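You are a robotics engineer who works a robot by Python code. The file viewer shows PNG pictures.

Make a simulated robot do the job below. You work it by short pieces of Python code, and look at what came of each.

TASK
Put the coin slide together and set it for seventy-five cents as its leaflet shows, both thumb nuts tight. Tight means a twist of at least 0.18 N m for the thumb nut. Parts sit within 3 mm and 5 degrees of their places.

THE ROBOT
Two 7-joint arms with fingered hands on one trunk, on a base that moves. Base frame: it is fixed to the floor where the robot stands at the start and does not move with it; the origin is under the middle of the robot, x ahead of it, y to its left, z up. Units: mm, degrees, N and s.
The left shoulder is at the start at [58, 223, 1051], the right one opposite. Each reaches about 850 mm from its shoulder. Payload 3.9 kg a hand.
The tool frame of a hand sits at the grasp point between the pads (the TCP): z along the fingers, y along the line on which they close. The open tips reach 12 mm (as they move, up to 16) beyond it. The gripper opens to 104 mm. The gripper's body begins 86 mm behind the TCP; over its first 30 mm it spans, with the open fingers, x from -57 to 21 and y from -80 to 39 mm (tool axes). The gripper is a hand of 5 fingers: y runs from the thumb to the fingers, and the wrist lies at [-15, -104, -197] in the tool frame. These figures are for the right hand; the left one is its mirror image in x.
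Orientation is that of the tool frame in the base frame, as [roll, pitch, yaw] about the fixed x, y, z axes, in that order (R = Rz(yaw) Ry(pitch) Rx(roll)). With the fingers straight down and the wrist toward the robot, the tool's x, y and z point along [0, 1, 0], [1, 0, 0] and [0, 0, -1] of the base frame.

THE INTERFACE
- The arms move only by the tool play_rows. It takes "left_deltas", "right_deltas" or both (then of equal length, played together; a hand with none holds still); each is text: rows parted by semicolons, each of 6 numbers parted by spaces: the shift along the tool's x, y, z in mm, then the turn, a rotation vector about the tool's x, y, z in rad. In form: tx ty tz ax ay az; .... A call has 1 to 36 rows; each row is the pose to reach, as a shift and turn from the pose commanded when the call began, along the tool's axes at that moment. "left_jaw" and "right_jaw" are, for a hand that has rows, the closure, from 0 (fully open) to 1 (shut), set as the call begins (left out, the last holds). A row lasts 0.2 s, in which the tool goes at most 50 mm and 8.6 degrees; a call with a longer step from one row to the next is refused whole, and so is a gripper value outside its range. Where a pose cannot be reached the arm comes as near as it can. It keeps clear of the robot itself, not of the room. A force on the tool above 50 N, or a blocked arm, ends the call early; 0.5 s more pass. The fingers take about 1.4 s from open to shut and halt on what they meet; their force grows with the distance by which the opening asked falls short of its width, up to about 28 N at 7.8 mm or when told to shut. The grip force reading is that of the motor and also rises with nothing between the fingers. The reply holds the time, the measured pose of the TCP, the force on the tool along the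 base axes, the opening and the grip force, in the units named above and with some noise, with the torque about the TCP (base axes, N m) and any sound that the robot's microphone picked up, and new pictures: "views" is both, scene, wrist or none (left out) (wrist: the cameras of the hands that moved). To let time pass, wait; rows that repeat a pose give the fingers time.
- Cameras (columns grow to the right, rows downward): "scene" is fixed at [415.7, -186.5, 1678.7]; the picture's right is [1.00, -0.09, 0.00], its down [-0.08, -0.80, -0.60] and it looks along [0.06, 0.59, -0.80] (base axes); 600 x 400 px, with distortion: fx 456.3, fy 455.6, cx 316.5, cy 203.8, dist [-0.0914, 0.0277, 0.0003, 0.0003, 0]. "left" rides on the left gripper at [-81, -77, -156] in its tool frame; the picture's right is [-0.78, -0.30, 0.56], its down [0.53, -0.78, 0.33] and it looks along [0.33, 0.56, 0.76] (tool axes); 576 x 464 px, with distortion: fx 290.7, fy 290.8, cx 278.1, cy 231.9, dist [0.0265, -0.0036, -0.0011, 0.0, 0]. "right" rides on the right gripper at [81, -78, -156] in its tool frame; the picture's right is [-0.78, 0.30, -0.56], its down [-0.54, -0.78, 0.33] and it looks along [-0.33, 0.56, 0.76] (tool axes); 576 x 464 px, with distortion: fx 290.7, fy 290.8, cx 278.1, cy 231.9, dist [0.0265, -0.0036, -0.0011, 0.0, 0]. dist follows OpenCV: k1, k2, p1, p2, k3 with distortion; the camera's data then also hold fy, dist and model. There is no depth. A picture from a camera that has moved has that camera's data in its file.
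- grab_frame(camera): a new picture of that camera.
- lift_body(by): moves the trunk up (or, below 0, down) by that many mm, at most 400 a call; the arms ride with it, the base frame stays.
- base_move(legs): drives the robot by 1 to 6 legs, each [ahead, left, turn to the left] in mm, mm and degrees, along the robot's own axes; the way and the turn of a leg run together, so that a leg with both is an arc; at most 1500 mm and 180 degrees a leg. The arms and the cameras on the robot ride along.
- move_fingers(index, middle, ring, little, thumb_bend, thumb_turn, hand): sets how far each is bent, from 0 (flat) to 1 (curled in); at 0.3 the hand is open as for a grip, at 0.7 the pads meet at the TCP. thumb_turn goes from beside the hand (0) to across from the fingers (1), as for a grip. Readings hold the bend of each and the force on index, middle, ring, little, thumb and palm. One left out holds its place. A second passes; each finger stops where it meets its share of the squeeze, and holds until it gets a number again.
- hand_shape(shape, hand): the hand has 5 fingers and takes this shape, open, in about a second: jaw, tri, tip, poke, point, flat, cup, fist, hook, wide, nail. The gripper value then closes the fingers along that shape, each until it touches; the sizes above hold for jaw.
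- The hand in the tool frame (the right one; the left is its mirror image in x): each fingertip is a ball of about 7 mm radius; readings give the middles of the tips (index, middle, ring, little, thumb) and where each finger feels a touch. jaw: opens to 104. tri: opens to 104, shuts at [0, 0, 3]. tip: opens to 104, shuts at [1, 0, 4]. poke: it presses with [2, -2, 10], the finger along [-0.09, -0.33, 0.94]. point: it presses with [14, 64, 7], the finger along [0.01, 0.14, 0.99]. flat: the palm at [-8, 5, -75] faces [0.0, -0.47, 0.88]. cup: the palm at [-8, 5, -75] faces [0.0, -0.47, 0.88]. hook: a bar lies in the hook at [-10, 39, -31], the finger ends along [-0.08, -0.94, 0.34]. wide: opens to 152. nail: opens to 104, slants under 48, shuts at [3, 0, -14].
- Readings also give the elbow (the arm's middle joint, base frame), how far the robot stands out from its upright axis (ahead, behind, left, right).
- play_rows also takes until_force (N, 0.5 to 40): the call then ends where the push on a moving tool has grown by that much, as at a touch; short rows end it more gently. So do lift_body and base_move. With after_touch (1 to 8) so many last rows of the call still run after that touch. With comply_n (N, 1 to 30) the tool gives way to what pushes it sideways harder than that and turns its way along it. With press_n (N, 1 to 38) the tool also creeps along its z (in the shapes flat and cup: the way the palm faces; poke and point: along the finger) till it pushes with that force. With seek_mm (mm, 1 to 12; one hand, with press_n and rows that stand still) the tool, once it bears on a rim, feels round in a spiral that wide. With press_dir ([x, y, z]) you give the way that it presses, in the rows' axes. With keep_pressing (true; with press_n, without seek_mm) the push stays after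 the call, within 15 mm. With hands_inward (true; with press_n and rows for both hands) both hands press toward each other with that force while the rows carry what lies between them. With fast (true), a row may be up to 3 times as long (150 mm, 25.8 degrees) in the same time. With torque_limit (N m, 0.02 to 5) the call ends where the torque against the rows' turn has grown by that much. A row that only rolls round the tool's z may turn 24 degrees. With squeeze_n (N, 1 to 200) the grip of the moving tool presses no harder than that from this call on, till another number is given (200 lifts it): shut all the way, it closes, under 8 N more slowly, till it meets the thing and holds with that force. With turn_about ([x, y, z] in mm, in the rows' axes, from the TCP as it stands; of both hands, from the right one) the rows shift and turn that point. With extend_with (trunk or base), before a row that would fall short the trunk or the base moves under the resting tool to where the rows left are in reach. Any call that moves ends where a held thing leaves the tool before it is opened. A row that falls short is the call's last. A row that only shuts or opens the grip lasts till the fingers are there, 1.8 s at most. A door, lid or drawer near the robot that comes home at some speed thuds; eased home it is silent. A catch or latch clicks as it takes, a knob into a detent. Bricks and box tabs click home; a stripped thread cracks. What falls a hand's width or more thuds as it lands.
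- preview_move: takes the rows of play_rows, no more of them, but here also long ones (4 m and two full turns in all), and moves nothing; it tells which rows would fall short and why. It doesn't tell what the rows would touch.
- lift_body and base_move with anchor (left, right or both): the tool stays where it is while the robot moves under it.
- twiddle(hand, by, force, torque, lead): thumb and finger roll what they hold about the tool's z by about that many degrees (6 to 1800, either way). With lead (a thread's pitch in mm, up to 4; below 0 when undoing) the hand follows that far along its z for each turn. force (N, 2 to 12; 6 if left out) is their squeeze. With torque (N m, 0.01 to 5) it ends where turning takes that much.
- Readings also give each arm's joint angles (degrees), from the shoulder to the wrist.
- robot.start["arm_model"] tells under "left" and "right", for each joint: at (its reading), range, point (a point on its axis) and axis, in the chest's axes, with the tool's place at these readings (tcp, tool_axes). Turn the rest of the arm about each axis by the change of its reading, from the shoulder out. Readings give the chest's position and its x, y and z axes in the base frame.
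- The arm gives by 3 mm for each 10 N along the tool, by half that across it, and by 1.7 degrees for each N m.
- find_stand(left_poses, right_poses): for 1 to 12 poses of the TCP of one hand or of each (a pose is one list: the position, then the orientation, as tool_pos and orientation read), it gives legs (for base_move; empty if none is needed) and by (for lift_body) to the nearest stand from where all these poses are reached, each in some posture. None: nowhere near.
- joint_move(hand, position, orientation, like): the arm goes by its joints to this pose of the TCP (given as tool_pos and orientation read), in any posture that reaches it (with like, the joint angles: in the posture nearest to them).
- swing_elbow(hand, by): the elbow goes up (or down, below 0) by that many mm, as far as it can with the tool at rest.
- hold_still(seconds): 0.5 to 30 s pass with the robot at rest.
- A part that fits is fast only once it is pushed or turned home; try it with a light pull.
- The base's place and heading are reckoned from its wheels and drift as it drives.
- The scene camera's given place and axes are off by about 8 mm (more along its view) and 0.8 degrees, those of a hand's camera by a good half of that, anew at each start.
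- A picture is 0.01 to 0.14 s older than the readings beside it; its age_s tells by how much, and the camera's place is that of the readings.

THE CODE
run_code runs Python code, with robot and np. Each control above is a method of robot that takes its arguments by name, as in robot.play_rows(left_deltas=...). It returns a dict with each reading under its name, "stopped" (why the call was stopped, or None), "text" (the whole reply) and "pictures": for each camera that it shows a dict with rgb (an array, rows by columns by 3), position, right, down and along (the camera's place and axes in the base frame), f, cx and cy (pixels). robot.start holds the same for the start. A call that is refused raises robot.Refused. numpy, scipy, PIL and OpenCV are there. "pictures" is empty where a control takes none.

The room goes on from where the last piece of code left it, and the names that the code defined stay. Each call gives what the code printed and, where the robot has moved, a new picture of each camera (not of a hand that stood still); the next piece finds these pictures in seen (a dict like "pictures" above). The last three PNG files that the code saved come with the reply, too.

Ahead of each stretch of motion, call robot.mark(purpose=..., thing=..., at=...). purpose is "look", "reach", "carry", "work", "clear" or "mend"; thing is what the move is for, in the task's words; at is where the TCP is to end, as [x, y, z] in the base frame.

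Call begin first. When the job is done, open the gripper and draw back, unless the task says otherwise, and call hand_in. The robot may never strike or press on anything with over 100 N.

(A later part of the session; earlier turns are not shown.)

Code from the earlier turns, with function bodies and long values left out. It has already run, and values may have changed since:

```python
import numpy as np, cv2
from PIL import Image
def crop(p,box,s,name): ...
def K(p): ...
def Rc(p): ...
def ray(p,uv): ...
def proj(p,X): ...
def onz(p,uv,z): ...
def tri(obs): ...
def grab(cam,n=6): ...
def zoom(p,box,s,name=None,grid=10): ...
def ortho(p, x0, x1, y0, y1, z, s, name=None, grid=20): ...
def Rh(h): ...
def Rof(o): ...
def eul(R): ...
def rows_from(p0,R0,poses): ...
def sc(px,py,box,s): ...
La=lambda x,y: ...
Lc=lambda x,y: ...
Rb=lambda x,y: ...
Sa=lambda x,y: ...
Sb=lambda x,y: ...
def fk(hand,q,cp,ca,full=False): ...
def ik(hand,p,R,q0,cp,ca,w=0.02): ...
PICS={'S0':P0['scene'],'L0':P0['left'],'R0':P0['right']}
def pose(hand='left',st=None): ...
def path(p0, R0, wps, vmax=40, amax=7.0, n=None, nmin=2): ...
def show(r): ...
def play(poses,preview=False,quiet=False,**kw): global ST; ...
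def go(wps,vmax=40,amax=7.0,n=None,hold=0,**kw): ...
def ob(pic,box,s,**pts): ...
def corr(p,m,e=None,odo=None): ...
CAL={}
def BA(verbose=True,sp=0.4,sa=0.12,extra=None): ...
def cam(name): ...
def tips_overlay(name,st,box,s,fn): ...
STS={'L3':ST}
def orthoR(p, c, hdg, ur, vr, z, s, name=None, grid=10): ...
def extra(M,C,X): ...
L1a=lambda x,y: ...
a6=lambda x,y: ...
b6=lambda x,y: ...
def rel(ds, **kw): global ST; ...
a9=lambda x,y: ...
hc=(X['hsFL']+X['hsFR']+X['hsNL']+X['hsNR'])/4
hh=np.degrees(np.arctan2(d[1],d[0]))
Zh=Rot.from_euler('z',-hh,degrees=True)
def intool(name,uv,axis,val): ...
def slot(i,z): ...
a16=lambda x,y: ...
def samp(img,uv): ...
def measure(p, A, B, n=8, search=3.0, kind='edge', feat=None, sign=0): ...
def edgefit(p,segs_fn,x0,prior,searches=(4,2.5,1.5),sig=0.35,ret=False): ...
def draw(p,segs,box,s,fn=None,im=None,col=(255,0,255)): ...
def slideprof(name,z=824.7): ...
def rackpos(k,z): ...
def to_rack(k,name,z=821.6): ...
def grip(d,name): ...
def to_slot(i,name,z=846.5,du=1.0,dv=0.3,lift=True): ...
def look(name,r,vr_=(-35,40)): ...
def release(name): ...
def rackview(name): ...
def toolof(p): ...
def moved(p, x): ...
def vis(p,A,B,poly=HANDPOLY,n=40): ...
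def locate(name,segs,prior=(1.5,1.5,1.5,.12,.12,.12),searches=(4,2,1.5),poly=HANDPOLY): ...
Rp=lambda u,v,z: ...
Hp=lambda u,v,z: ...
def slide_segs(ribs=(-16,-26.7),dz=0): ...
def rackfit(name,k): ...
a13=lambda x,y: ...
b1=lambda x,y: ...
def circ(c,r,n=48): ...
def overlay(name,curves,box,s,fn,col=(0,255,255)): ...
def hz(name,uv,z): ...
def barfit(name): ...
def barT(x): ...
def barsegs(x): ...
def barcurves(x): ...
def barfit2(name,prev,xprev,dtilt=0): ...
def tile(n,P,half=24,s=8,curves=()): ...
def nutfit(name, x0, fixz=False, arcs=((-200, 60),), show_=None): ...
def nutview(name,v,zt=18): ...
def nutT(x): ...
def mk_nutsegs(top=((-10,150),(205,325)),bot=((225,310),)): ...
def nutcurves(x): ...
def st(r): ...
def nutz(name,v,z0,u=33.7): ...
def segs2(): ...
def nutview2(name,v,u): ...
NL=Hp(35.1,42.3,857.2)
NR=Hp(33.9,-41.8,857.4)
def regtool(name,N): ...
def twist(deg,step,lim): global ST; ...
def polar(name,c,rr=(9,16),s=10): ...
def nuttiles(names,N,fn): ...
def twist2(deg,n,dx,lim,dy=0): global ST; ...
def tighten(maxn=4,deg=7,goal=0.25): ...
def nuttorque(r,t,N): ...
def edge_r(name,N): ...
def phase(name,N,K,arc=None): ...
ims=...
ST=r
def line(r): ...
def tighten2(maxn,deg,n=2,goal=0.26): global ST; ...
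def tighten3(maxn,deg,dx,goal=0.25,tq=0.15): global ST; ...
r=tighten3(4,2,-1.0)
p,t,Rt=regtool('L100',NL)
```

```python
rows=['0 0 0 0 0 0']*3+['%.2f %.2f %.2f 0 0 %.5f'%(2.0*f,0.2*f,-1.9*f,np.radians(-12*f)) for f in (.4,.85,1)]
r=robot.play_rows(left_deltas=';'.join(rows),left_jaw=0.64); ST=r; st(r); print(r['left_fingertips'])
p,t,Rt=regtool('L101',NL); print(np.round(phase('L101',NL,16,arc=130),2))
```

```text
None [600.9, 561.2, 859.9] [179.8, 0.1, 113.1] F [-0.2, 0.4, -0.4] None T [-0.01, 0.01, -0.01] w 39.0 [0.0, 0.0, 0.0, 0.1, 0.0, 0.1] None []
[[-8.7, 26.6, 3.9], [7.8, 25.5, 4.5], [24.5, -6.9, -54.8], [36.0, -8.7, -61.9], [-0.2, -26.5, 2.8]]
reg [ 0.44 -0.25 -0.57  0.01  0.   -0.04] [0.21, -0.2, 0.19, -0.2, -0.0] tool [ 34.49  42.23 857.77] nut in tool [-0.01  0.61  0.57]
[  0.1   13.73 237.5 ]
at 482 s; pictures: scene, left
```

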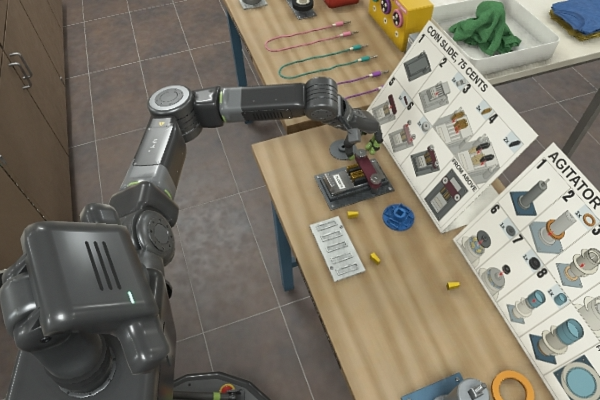

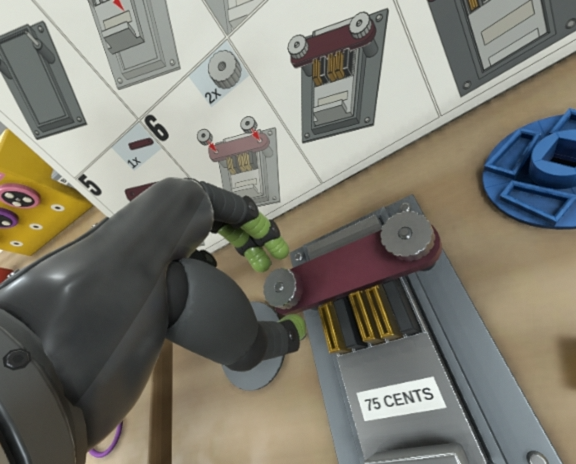

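```python
r=robot.play_rows(left_deltas='-0.5 0 0.7 0 0 0'); ST=r
r=rel([[0,0,0]],left_jaw=1.0,squeeze_n=25,quiet=True); line(r)
def tighten4(maxn,deg,goal=0.24):
    global ST
    tq=0;best=0
    for k in range(maxn):
        rows=';'.join('0 0 0 0 0 %.5f'%np.radians(deg*j/2) for j in (1,2))
        r=robot.play_rows(left_deltas=rows,torque_limit=max(0.08,0.33-tq)); ST=r; line(r)
        tq=r['left_ft_torque'][2]; F=np.array(r['left_wrist_force']); best=max(best,tq); tx=r['left_fingertips'][4][0]
        if r['stopped'] or tq>=goal or np.hypot(*F[:2])>7 or abs(tx)>4.5 or tq<best-0.06 or r['left_gripper_width']<13: break
    return r
r=tighten4(5,4)
p,t,Rt=regtool('L102',NL); print(np.round(phase('L102',NL,16,arc=130),2), nuttorque(r,t,NL))
```

```text
yaw 113.1 Tz 0.03 Ftool [-1.3  0.8  0.3] w 18.3 N [ 7.7  8.4 14.8] tips [[-8.8, 15.5, 4.0], [9.0, 15.3, 4.0], [-1.1, -18.3, 3.4]] 
yaw 109.3 Tz 0.07 Ftool [-1.  -1.8  1.5] w 17.2 N [10.1 10.4 21.4] tips [[-8.8, 15.5, 4.0], [10.3, 15.2, 4.3], [-1.1, -18.3, 3.4]] 
yaw 105.5 Tz 0.12 Ftool [ 0.6 -1.9  0.7] w 16.6 N [11.2 13.3 23.5] tips [[-7.9, 14.6, 4.2], [9.4, 13.7, 3.3], [-1.7, -16.6, 2.9]] 
yaw 101.5 Tz 0.18 Ftool [-0.9 -1.6 -0.5] w 16.6 N [11.8 13.8 25.5] tips [[-8.0, 16.1, 3.6], [8.7, 13.7, 3.3], [-2.7, -16.4, 2.7]] 
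yaw 97.7 Tz 0.23 Ftool [-1.7 -0.3 -0.1] w 16.8 N [12.  16.4 26.1] tips [[-8.0, 16.1, 3.6], [8.2, 13.5, 2.8], [-2.9, -17.5, 2.1]] 
yaw 93.3 Tz 0.08 Ftool [ 7.1 14.  -0.1] w 6.6 N [11.2  0.1 16.6] tips [[-7.6, 12.1, 4.4], [7.5, 8.9, 2.9], [9.5, 4.7, -5.4]] 
reg [ 0.35 -0.77  0.24 -0.01 -0.   -0.01] [0.25, -0.2, 0.12, 0.01, 0.0] tool [ 39.99  44.99 858.29] nut in tool [-3.63 -4.25  1.06]
[ 0.08  6.24 78.5 ] 0.05920302822845395
at 489 s; pictures: scene, left
```

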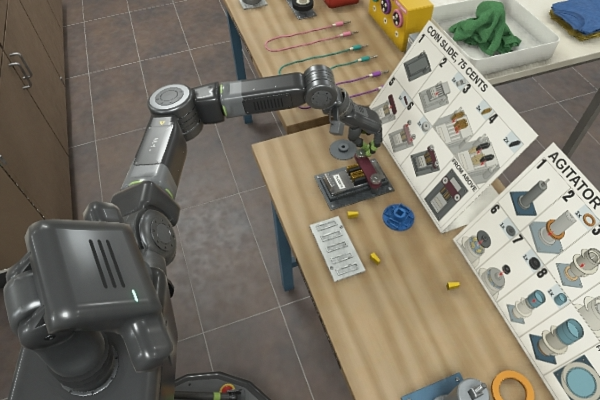

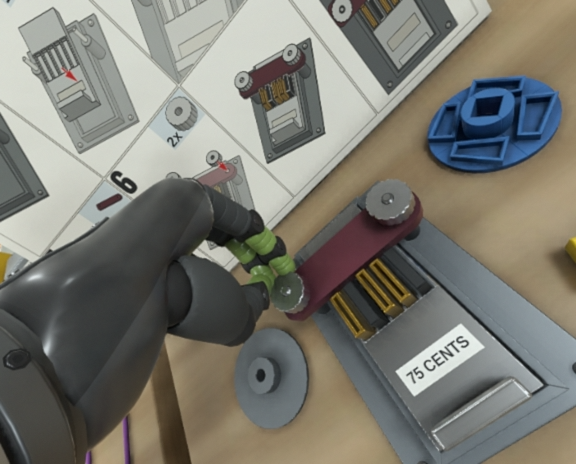

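```python
robot.mark(purpose='clear',thing='left thumb nut',at=[601,561,876])
r=robot.play_rows(left_deltas='0 0 -5 0 0 0;0 0 -11 0 0 0;0 0 -16 0 0 0;0 0 -19 0 0 0',left_jaw=0.6); ST=r; line(r)
p,t,Rt=regtool('L103',NL); print(np.round(phase('L103',NL,16,arc=130),2))
NR=Hp(34.4,-41.7,857.3)
p0,R0=pose()
tg=NR+[-.6,0,15]
robot.mark(purpose='reach',thing='right thumb nut',at=[NR[0],NR[1],857.5])
r=go([((p0+tg)/2+[0,0,8],Rh(12)),(tg+[0,2,4],Rh(21)),(tg,Rh(22))],vmax=25,hold=1,quiet=True); line(r)
p,t,Rt=regtool('L104',NR)
xa=nutz('L104',-41.7,857.3,u=34.4)
overlay('L104',[[a,b] for a,b,o in segs2()]+nutcurves(xa),(200,200,480,464),4,'a.png')
```

```text
yaw 93.3 Tz 0.01 Ftool [ 0.3  0.3 -0.1] w 43.6 N [0.  0.1 0.1] tips [[-9.3, 27.7, 3.6], [9.0, 28.3, 4.3], [0.0, -29.1, 2.6]] 
reg [ 0.8  0.3 -0.   0.   0.   0. ] [0.19, -0.2, 0.12, -0.1, 0.01] tool [ 34.35  42.89 878.74] nut in tool [-0.38  0.81 21.55]
[  0.1   8.6 187.5]
yaw 111.7 Tz -0.01 Ftool [0.4 0.1 0.3] w 43.4 N [0. 0. 0.] tips [[-9.3, 27.7, 3.6], [9.0, 28.3, 4.3], [0.0, -29.1, 2.6]] 
reg [ 0.3   1.05 -2.11  0.02  0.   -0.  ] [-0.03, -0.05, 0.15, -0.85, -0.09] tool [ 34.52 -43.42 868.26] nut in tool [ 1.78  0.06 10.95]
nut [ 34.15 -41.43 857.17  -0.44  -0.07  12.85   9.04] res 0.34
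at 492 s; pictures: scene, left, a.png
```

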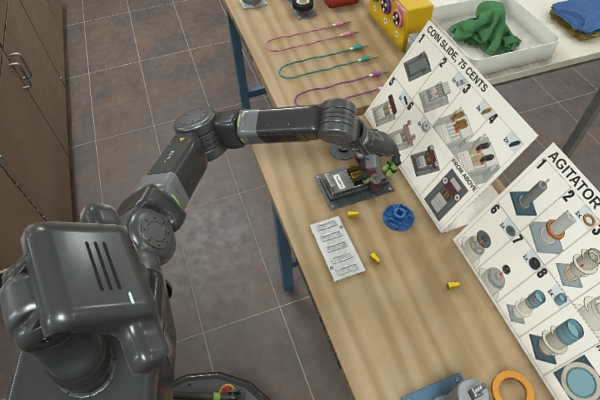

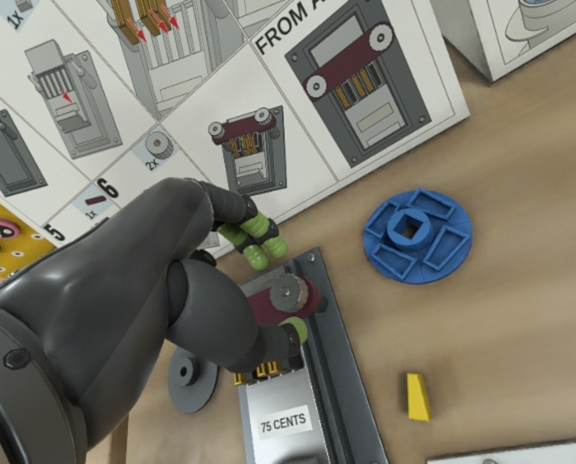

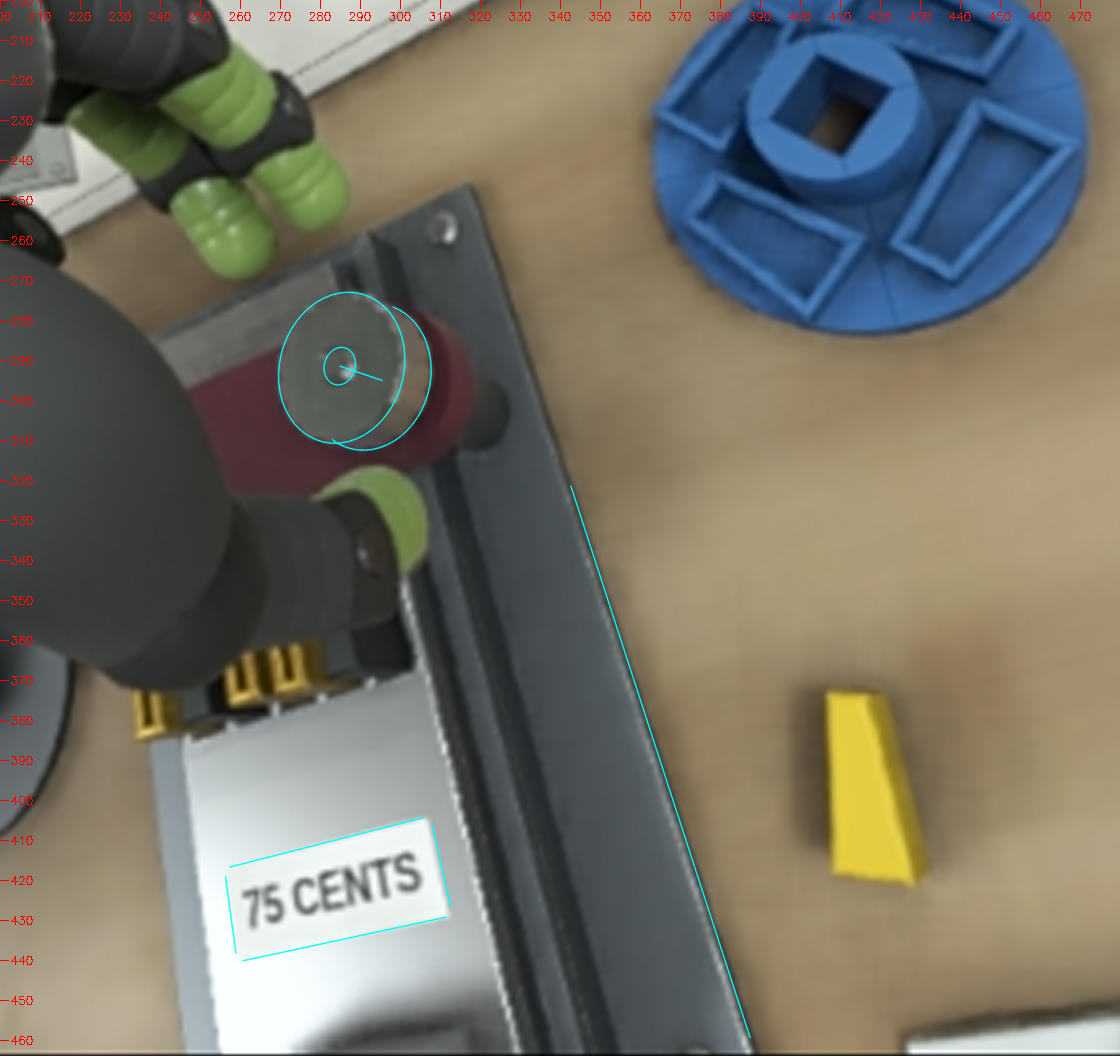

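```python
print(ST['left_tool_pos'], toolof(corr(PICS['L104'],CAL['M']['L']))[0])
for n in ['L86','L87','L91','L94','L98','L101','L103','L104','L73','L74','L76','L77']:
    p0_=corr(PICS[n],CAL['M']['L']); print(n,'reading z',STS[n]['left_tool_pos'][2],'cam z',toolof(p0_)[0][2].round(1),'reg z',toolof(cam(n))[0][2].round(1))
f=mk_nutsegs(top=((-60,170),(195,300)),bot=())
for n,N in [('L86',NL),('L94',NL),('L103',NL),('L101',NL),('L104',NR),('L77',NR)]:
    q=Zh.apply(N-hc)
    x,res=edgefit(cam(n),f,[q[0],q[1],N[2],0,0,12.85,9.04],np.array([2,2,.001,.01,.01,1,.01]),searches=(2,1.5))
    print(n,x.round(2))
```

```text
[622.0, 477.6, 870.1] [623.27125648 477.66655101 870.37022946]
L86 reading z 875.7 cam z 875.6 reg z 875.6
L87 reading z 857.5 cam z 858.3 reg z 857.0
L91 reading z 858.6 cam z 857.9 reg z 857.4
L94 reading z 869.3 cam z 869.5 reg z 868.7
L98 reading z 857.8 cam z 855.8 reg z 855.9
L101 reading z 859.9 cam z 858.3 reg z 857.8
L103 reading z 879.4 cam z 878.7 reg z 878.7
L104 reading z 870.1 cam z 870.4 reg z 868.3
L73 reading z 860.8 cam z 861.4 reg z 858.8
L74 reading z 851.5 cam z 851.4 reg z 849.0
L76 reading z 843.2 cam z 843.0 reg z 840.1
L77 reading z 839.2 cam z 840.4 reg z 839.3
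L86 [ 34.52  42.08 857.2   -0.    -0.    12.77   9.04]
L94 [ 34.56  42.1  857.2   -0.    -0.    12.74   9.04]
L103 [ 34.76  41.95 857.2    0.    -0.    12.67   9.04]
L101 [ 34.6   42.2  857.2   -0.     0.    12.8    9.04]
L104 [ 34.16 -41.51 857.3   -0.     0.    12.83   9.04]
L77 [ 33.85 -42.07 857.3    0.     0.    12.76   9.04]
at 492 s; pictures: none, as the robot has not moved
```

```python
q=np.array([2.2,-0.1,11.8])
rows=['%.2f %.2f %.2f 0 0 0'%(q[0]*f,q[1]*f,q[2]*g) for f,g in ((.7,.2),(1,.55),(1,.85),(1,1))]
r=robot.play_rows(left_deltas=';'.join(rows),until_force=2.5); ST=r; line(r); print(r['left_tool_pos'])
p,t,Rt=regtool('L105',NR); print(toolof(corr(PICS['L105'],CAL['M']['L']))[0])
def nutpix(n,N):
    q=Zh.apply(N-hc)
    x,res=edgefit(cam(n),mk_nutsegs(top=((-60,170),(195,300)),bot=()),[q[0],q[1],N[2],0,0,12.8,9.04],np.array([2,2,.001,.01,.01,1,.01]),searches=(3,2,1.5))
    return proj(cam(n),[Hp(*x[:3])])[0].round(2),x[5].round(2)
for n,N in [('L87',NL),('L91',NL),('L101',NL),('L105',NR)]: print(n,nutpix(n,N))
print(np.round(phase('L105',NR,16,arc=130),2))
```

```text
yaw 111.5 Tz 0.05 Ftool [0.4 0.8 0.3] w 43.4 N [0.  0.  0.1] tips [[-9.3, 27.7, 3.6], [9.0, 28.3, 4.3], [0.0, -29.1, 2.6]] 
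[622.3, 480.8, 857.6]
reg [ 0.95  1.17 -1.46  0.02  0.    0.  ] [-0.14, 0.09, 0.23, -0.91, -0.1] tool [ 34.71 -40.29 856.52] nut in tool [-1.37 -0.46 -0.77]
[621.98259909 480.62376735 857.98432898]
L87 (array([277.76, 286.64]), np.float64(12.87))
L91 (array([277.33, 286.57]), np.float64(12.79))
L101 (array([278.58, 286.61]), np.float64(12.79))
L105 (array([279.41, 286.32]), np.float64(12.81))
[ 0.1  13.56 96.  ]
at 493 s; pictures: scene, left
```

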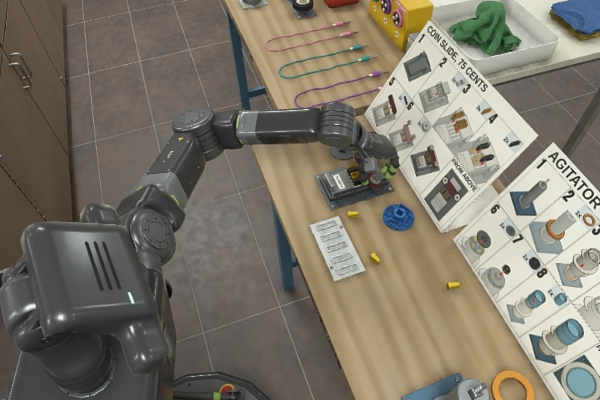

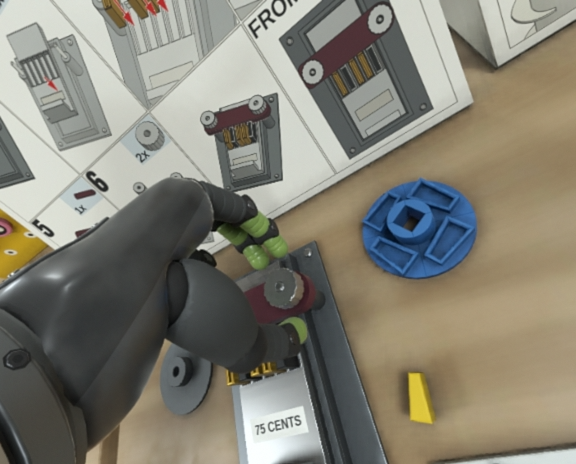

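```python
r=robot.play_rows(left_deltas='-1.2 -0.3 0 0 0 0'); ST=r
robot.mark(purpose='work',thing='tighten the right thumb nut',at=list(pose()[0]))
r=rel([[0,0,0]],left_jaw=1.0,squeeze_n=18,quiet=True); line(r)
rows=';'.join('0 0 0 0 0 %.5f'%np.radians(a) for a in np.arange(2,37,2))
r=robot.play_rows(left_deltas=rows,torque_limit=0.11); ST=r; line(r)
p,t,Rt=regtool('L106',NR); print(np.round(phase('L106',NR,16,arc=130),2))
tips_overlay('L106',ST,(220,210,380,380),6,'a.png')
```

```text
yaw 111.5 Tz 0.02 Ftool [ 0.6  1.  -0.4] w 18.1 N [ 5.5  5.8 11. ] tips [[-9.3, 15.3, 3.8], [8.4, 15.8, 3.7], [0.0, -17.9, 2.8]] 
yaw 101.2 Tz 0.12 Ftool [-0.3 -0.5 -1. ] w 19.1 N [ 8.2  9.3 17.8] tips [[-8.6, 15.7, 3.9], [8.9, 15.0, 3.5], [-1.6, -17.3, 2.4]] stopped in row 7 (left hand): the torque grew by the amount asked; the commanded pose is now the measured one
reg [ 0.74  1.39 -1.77  0.02  0.   -0.02] [-0.01, 0.0, 0.14, -0.59, -0.14] tool [ 34.53 -40.98 856.23] nut in tool [-0.72 -0.08 -1.06]
[ 0.12 15.56 55.  ]
at 498 s; pictures: scene, left, a.png
```

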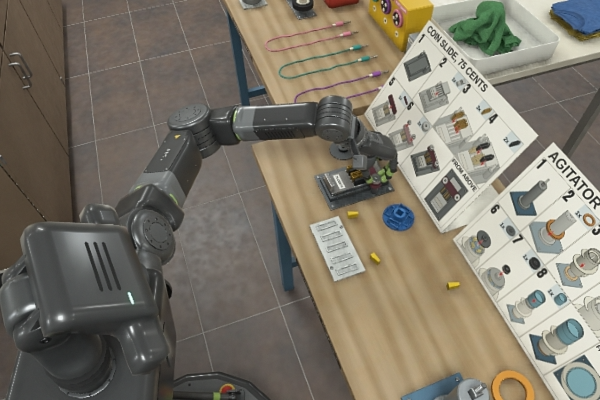

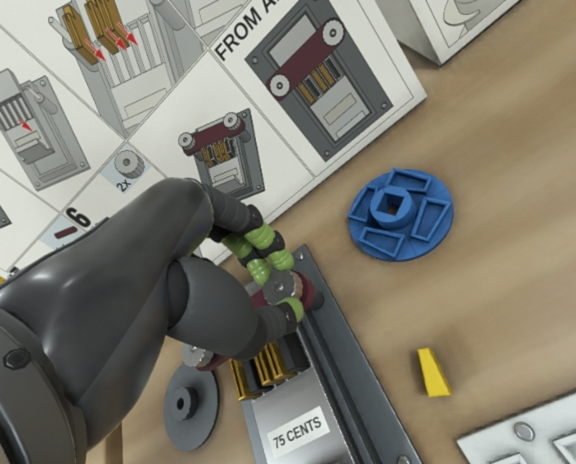

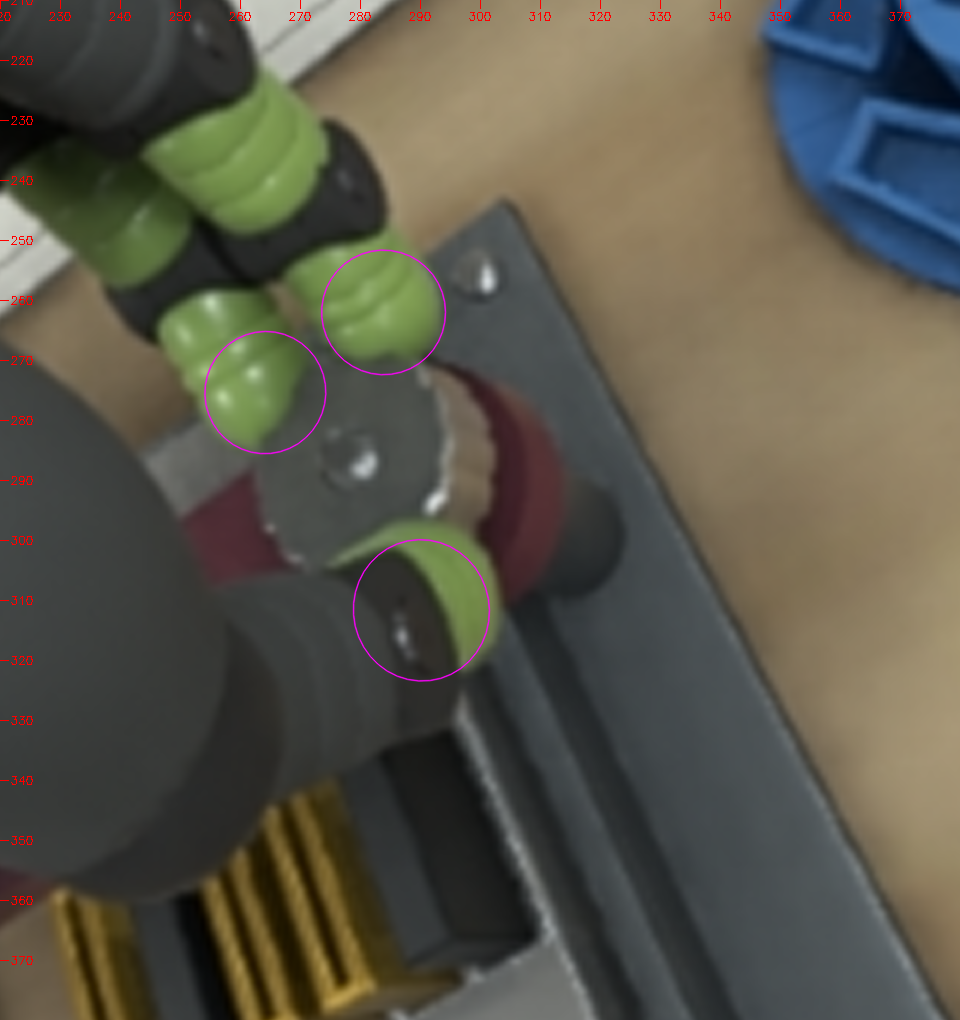

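```python
def tighten5(maxn,deg,goal,tq):
    global ST
    best=tq
    for k in range(maxn):
        rows=';'.join('0 0 0 0 0 %.5f'%np.radians(deg*j/2) for j in (1,2))
        r=robot.play_rows(left_deltas=rows,torque_limit=max(0.08,0.33-tq),squeeze_n=25); ST=r; line(r)
        tq=r['left_ft_torque'][2]; F=np.array(r['left_wrist_force']); best=max(best,tq); tx=r['left_fingertips'][4][0]
        if r['stopped'] or tq>=goal or np.hypot(*F[:2])>7 or abs(tx)>4.5 or tq<best-0.06 or r['left_gripper_width']<13: break
    return r
r=tighten5(5,3,0.22,0.12)
r=robot.hold_still(seconds=0.5); ST=r; line(r)
p,t,Rt=regtool('L107',NR); print(np.round(phase('L107',NR,16,arc=130),2), nuttorque(r,t,NR))
```

```text
yaw 98.3 Tz 0.1 Ftool [-2.1 -2.5 -1.4] w 16.6 N [ 9.5 13.1 22.3] tips [[-10.3, 13.9, 2.9], [9.5, 15.6, 4.2], [-0.8, -15.8, 1.6]] 
yaw 95.5 Tz 0.19 Ftool [-0.4 -1.8  0.4] w 16.2 N [10.  15.2 23.1] tips [[-10.3, 13.9, 2.9], [11.0, 15.3, 4.4], [-2.1, -16.1, 1.8]] 
yaw 92.5 Tz 0.14 Ftool [-1.2 -2.2 -0.9] w 15.9 N [10.  16.6 23.9] tips [[-10.3, 13.9, 2.9], [11.0, 15.3, 4.4], [-0.2, -16.6, 1.3]] 
yaw 89.5 Tz 0.24 Ftool [-1.9 -3.5  0.2] w 15.8 N [10.3 17.  24.9] tips [[-10.3, 13.9, 2.9], [9.8, 15.7, 3.6], [-2.0, -15.3, 1.8]] 
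yaw 89.6 Tz 0.25 Ftool [-2.3 -2.2  1.2] w 15.8 N [10.4 17.  24.9] tips [[-10.3, 13.9, 2.9], [9.8, 15.7, 3.6], [-1.0, -15.8, 2.0]] 
reg [ 0.5   0.11 -1.6   0.02  0.   -0.  ] [0.1, -0.09, 0.22, -0.48, -0.11] tool [ 33.76 -42.32 856.96] nut in tool [ 0.77  0.45 -0.34]
[ 0.09 10.22 49.5 ] 0.24955393572399306
at 501 s; pictures: scene, left
```

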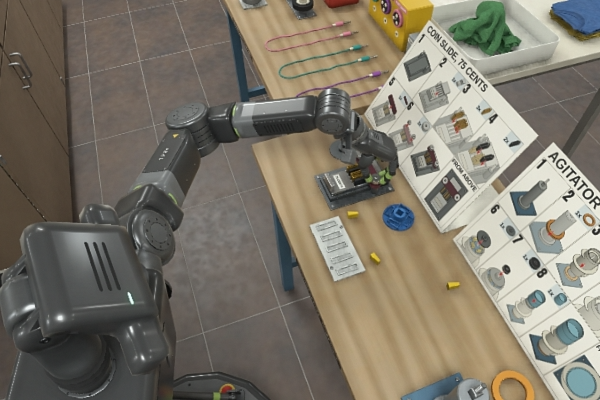

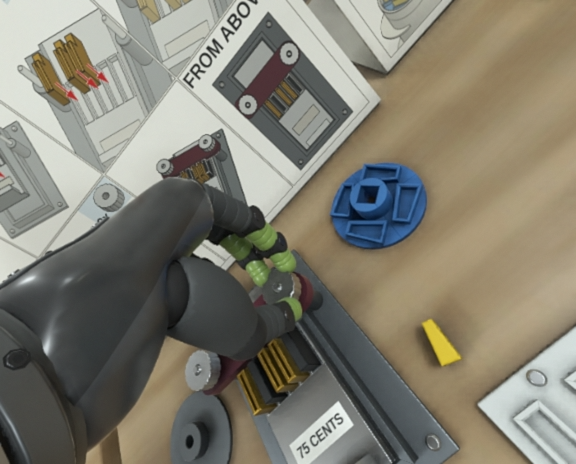

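```python
p0,R0=pose()
tg=np.array([520.,535.,945.])
robot.mark(purpose='clear',thing='coin slide',at=list(tg))
ps=[(p0,R0),(p0,R0),(p0+[0,0,7],R0),(p0+[0,0,20],R0)]+path(p0+[0,0,20],R0,[(p0+[-8,4,48],Rh(2)),(tg,Rh(8))],30)
r=play(ps,left_jaw=0.0,quiet=True); st(r)
PICS['L108']=grab('left',10); STS['L108']=ST
PICS['S108']=grab('scene',10)
zoom(PICS['L108'],(150,60,500,380),3,'a.png',grid=50)
zoom(PICS['S108'],(240,100,540,400),3.5,'b.png',grid=50);
```

```text
None [520.6, 536.1, 942.4] [179.8, -0.2, 97.4] F [-0.3, 0.5, -0.3] None T [0.05, -0.01, -0.01] w 97.4 [0.0, 0.0, 0.1, 0.0, 0.1, 0.0] None []
at 512 s; pictures: scene, left, a.png, b.png
```

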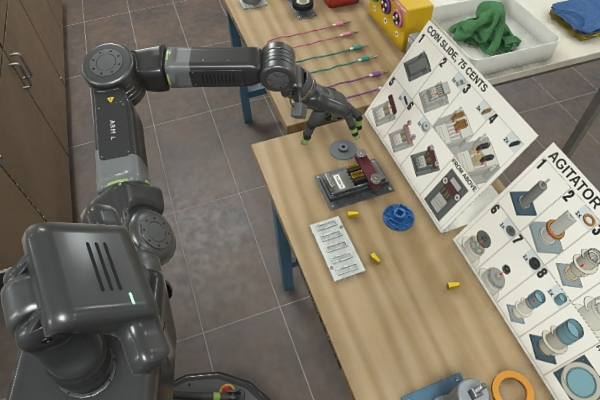

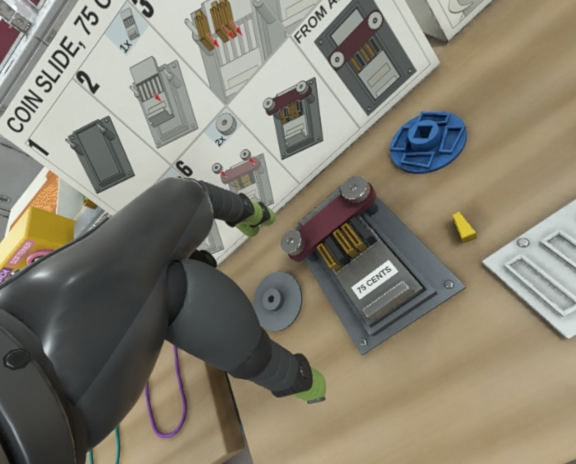

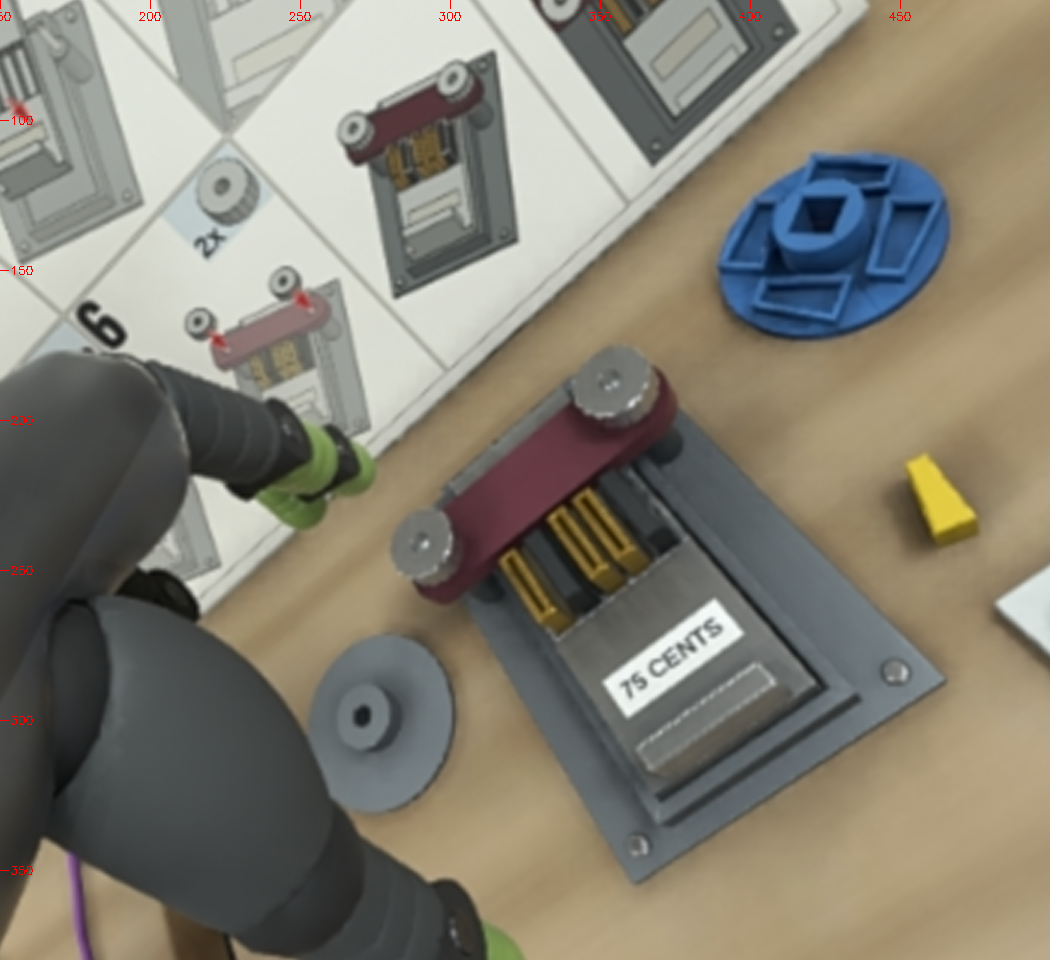

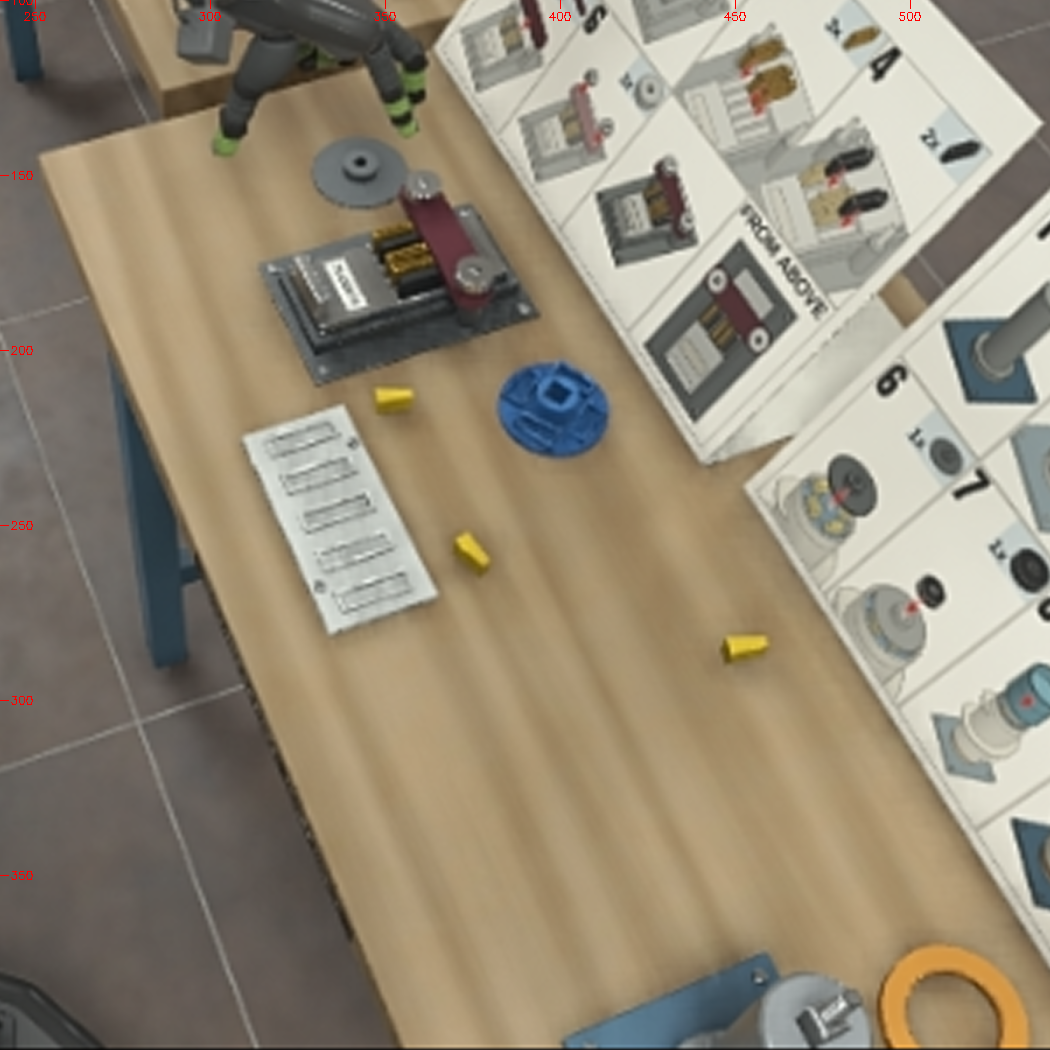

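```python
p,x,res,sd=locate('L108',segs2(),prior=(1.5,1.5,1.5,.1,.1,.1)); print(x.round(2),res)
a=orthoR(p,hc,hh,(-90,90),(-70,70),842.4,5,grid=10)
b=zoom(PICS['L105'],(270,0,440,170),900/170,grid=0)[:900,:900]
Image.fromarray(np.hstack([a,cv2.resize(b,(900,900))])).resize((1280,720)).save('a.png')
print('phases R',np.round(phase('L108',NR,16,arc=130),2),'L',np.round(phase('L108',NL,16,arc=130),2))
for v,u in ((42.2,34.8),(-41.7,34.2)): nutz('L108',v,857.3,u=u)
s0=robot.start['pictures']['scene']['rgb'].astype(float); s1=PICS['S108']['rgb'].astype(float)
s0*=s1[250:400,300:420].mean()/s0[250:400,300:420].mean()
Image.fromarray(np.vstack([np.hstack([s0,s1]),np.hstack([np.clip(np.abs(s0-s1)*3,0,255),(s0+s1)/2])]).clip(0,255).astype(np.uint8)).save('b.png')
```

```text
[ 0.45  0.2  -0.25 -0.    0.   -0.02] [0.2, -0.19, 0.01, 0.01, -0.01]
phases R [  0.11   8.21 172.5 ] L [  0.04  12.57 195.  ]
nut [ 34.93  42.47 856.6   -1.27   0.07  12.85   9.04] res 0.42
nut [ 34.02 -41.56 858.01  -2.69  -1.1   12.85   9.04] res 0.52
at 512 s; pictures: a.png, b.png
```

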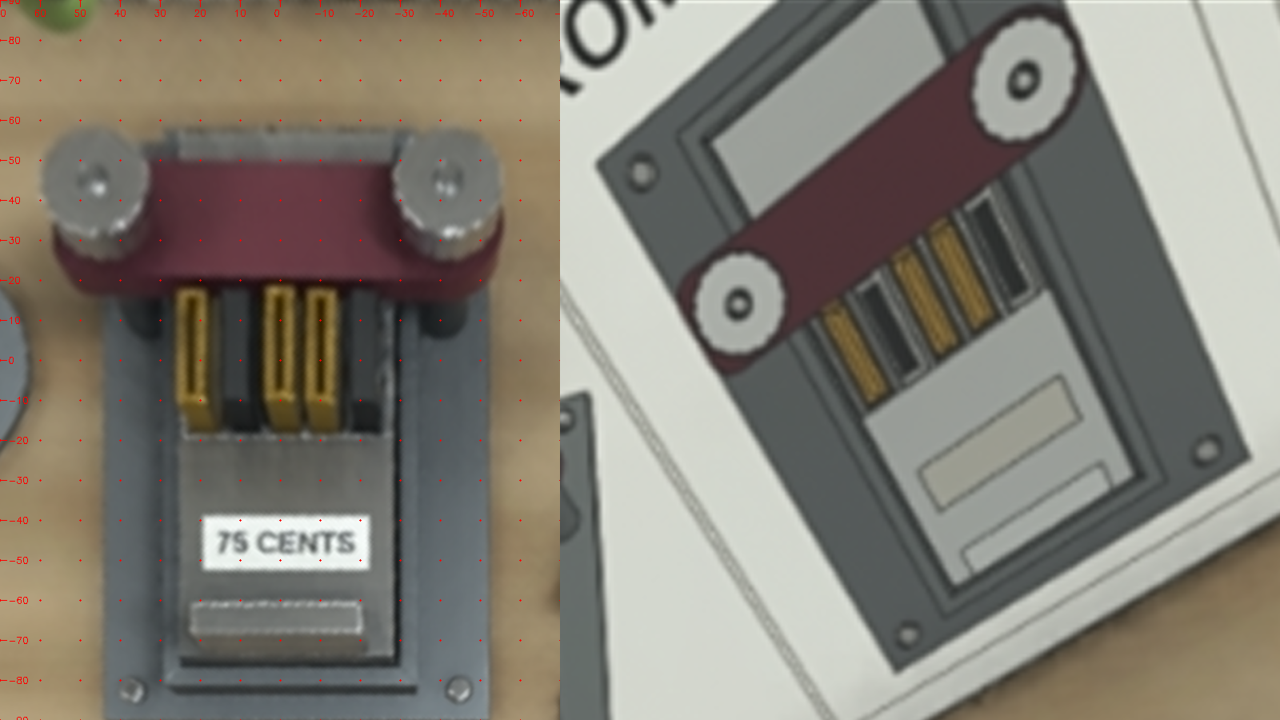

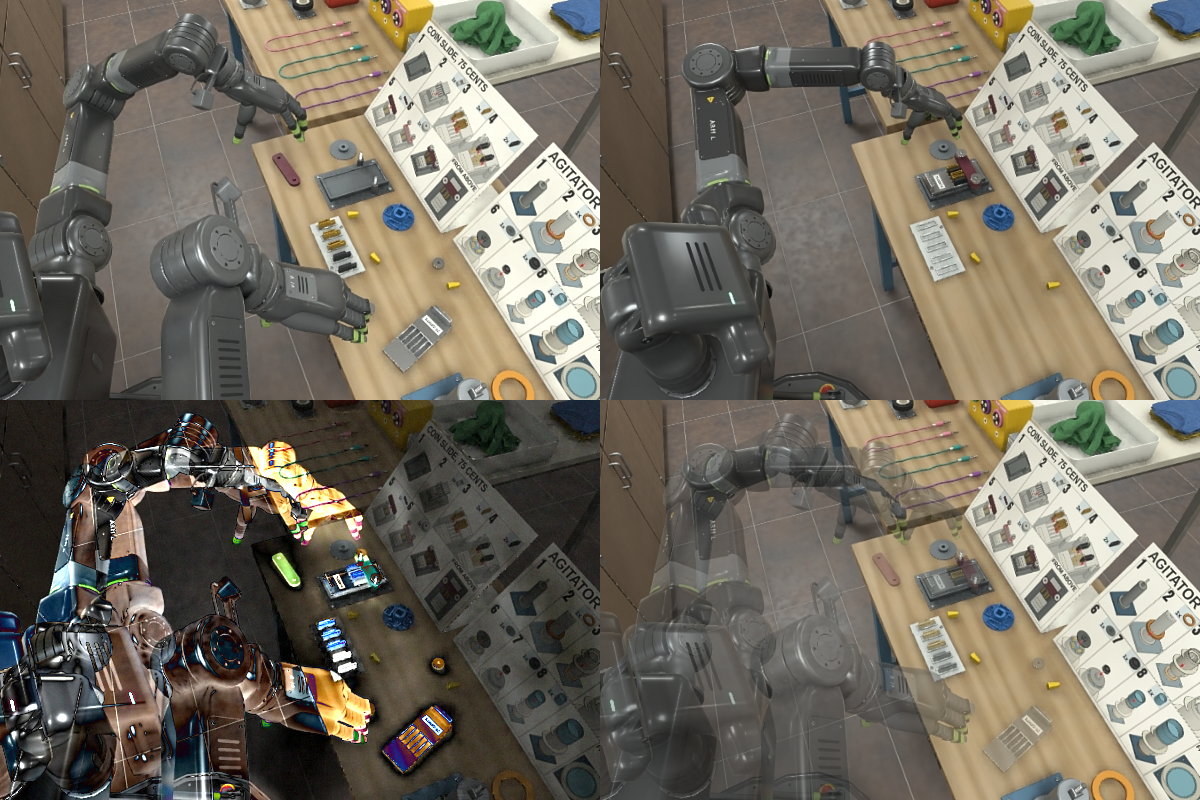

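Request:
hand_in()

```text
Handed in.
```

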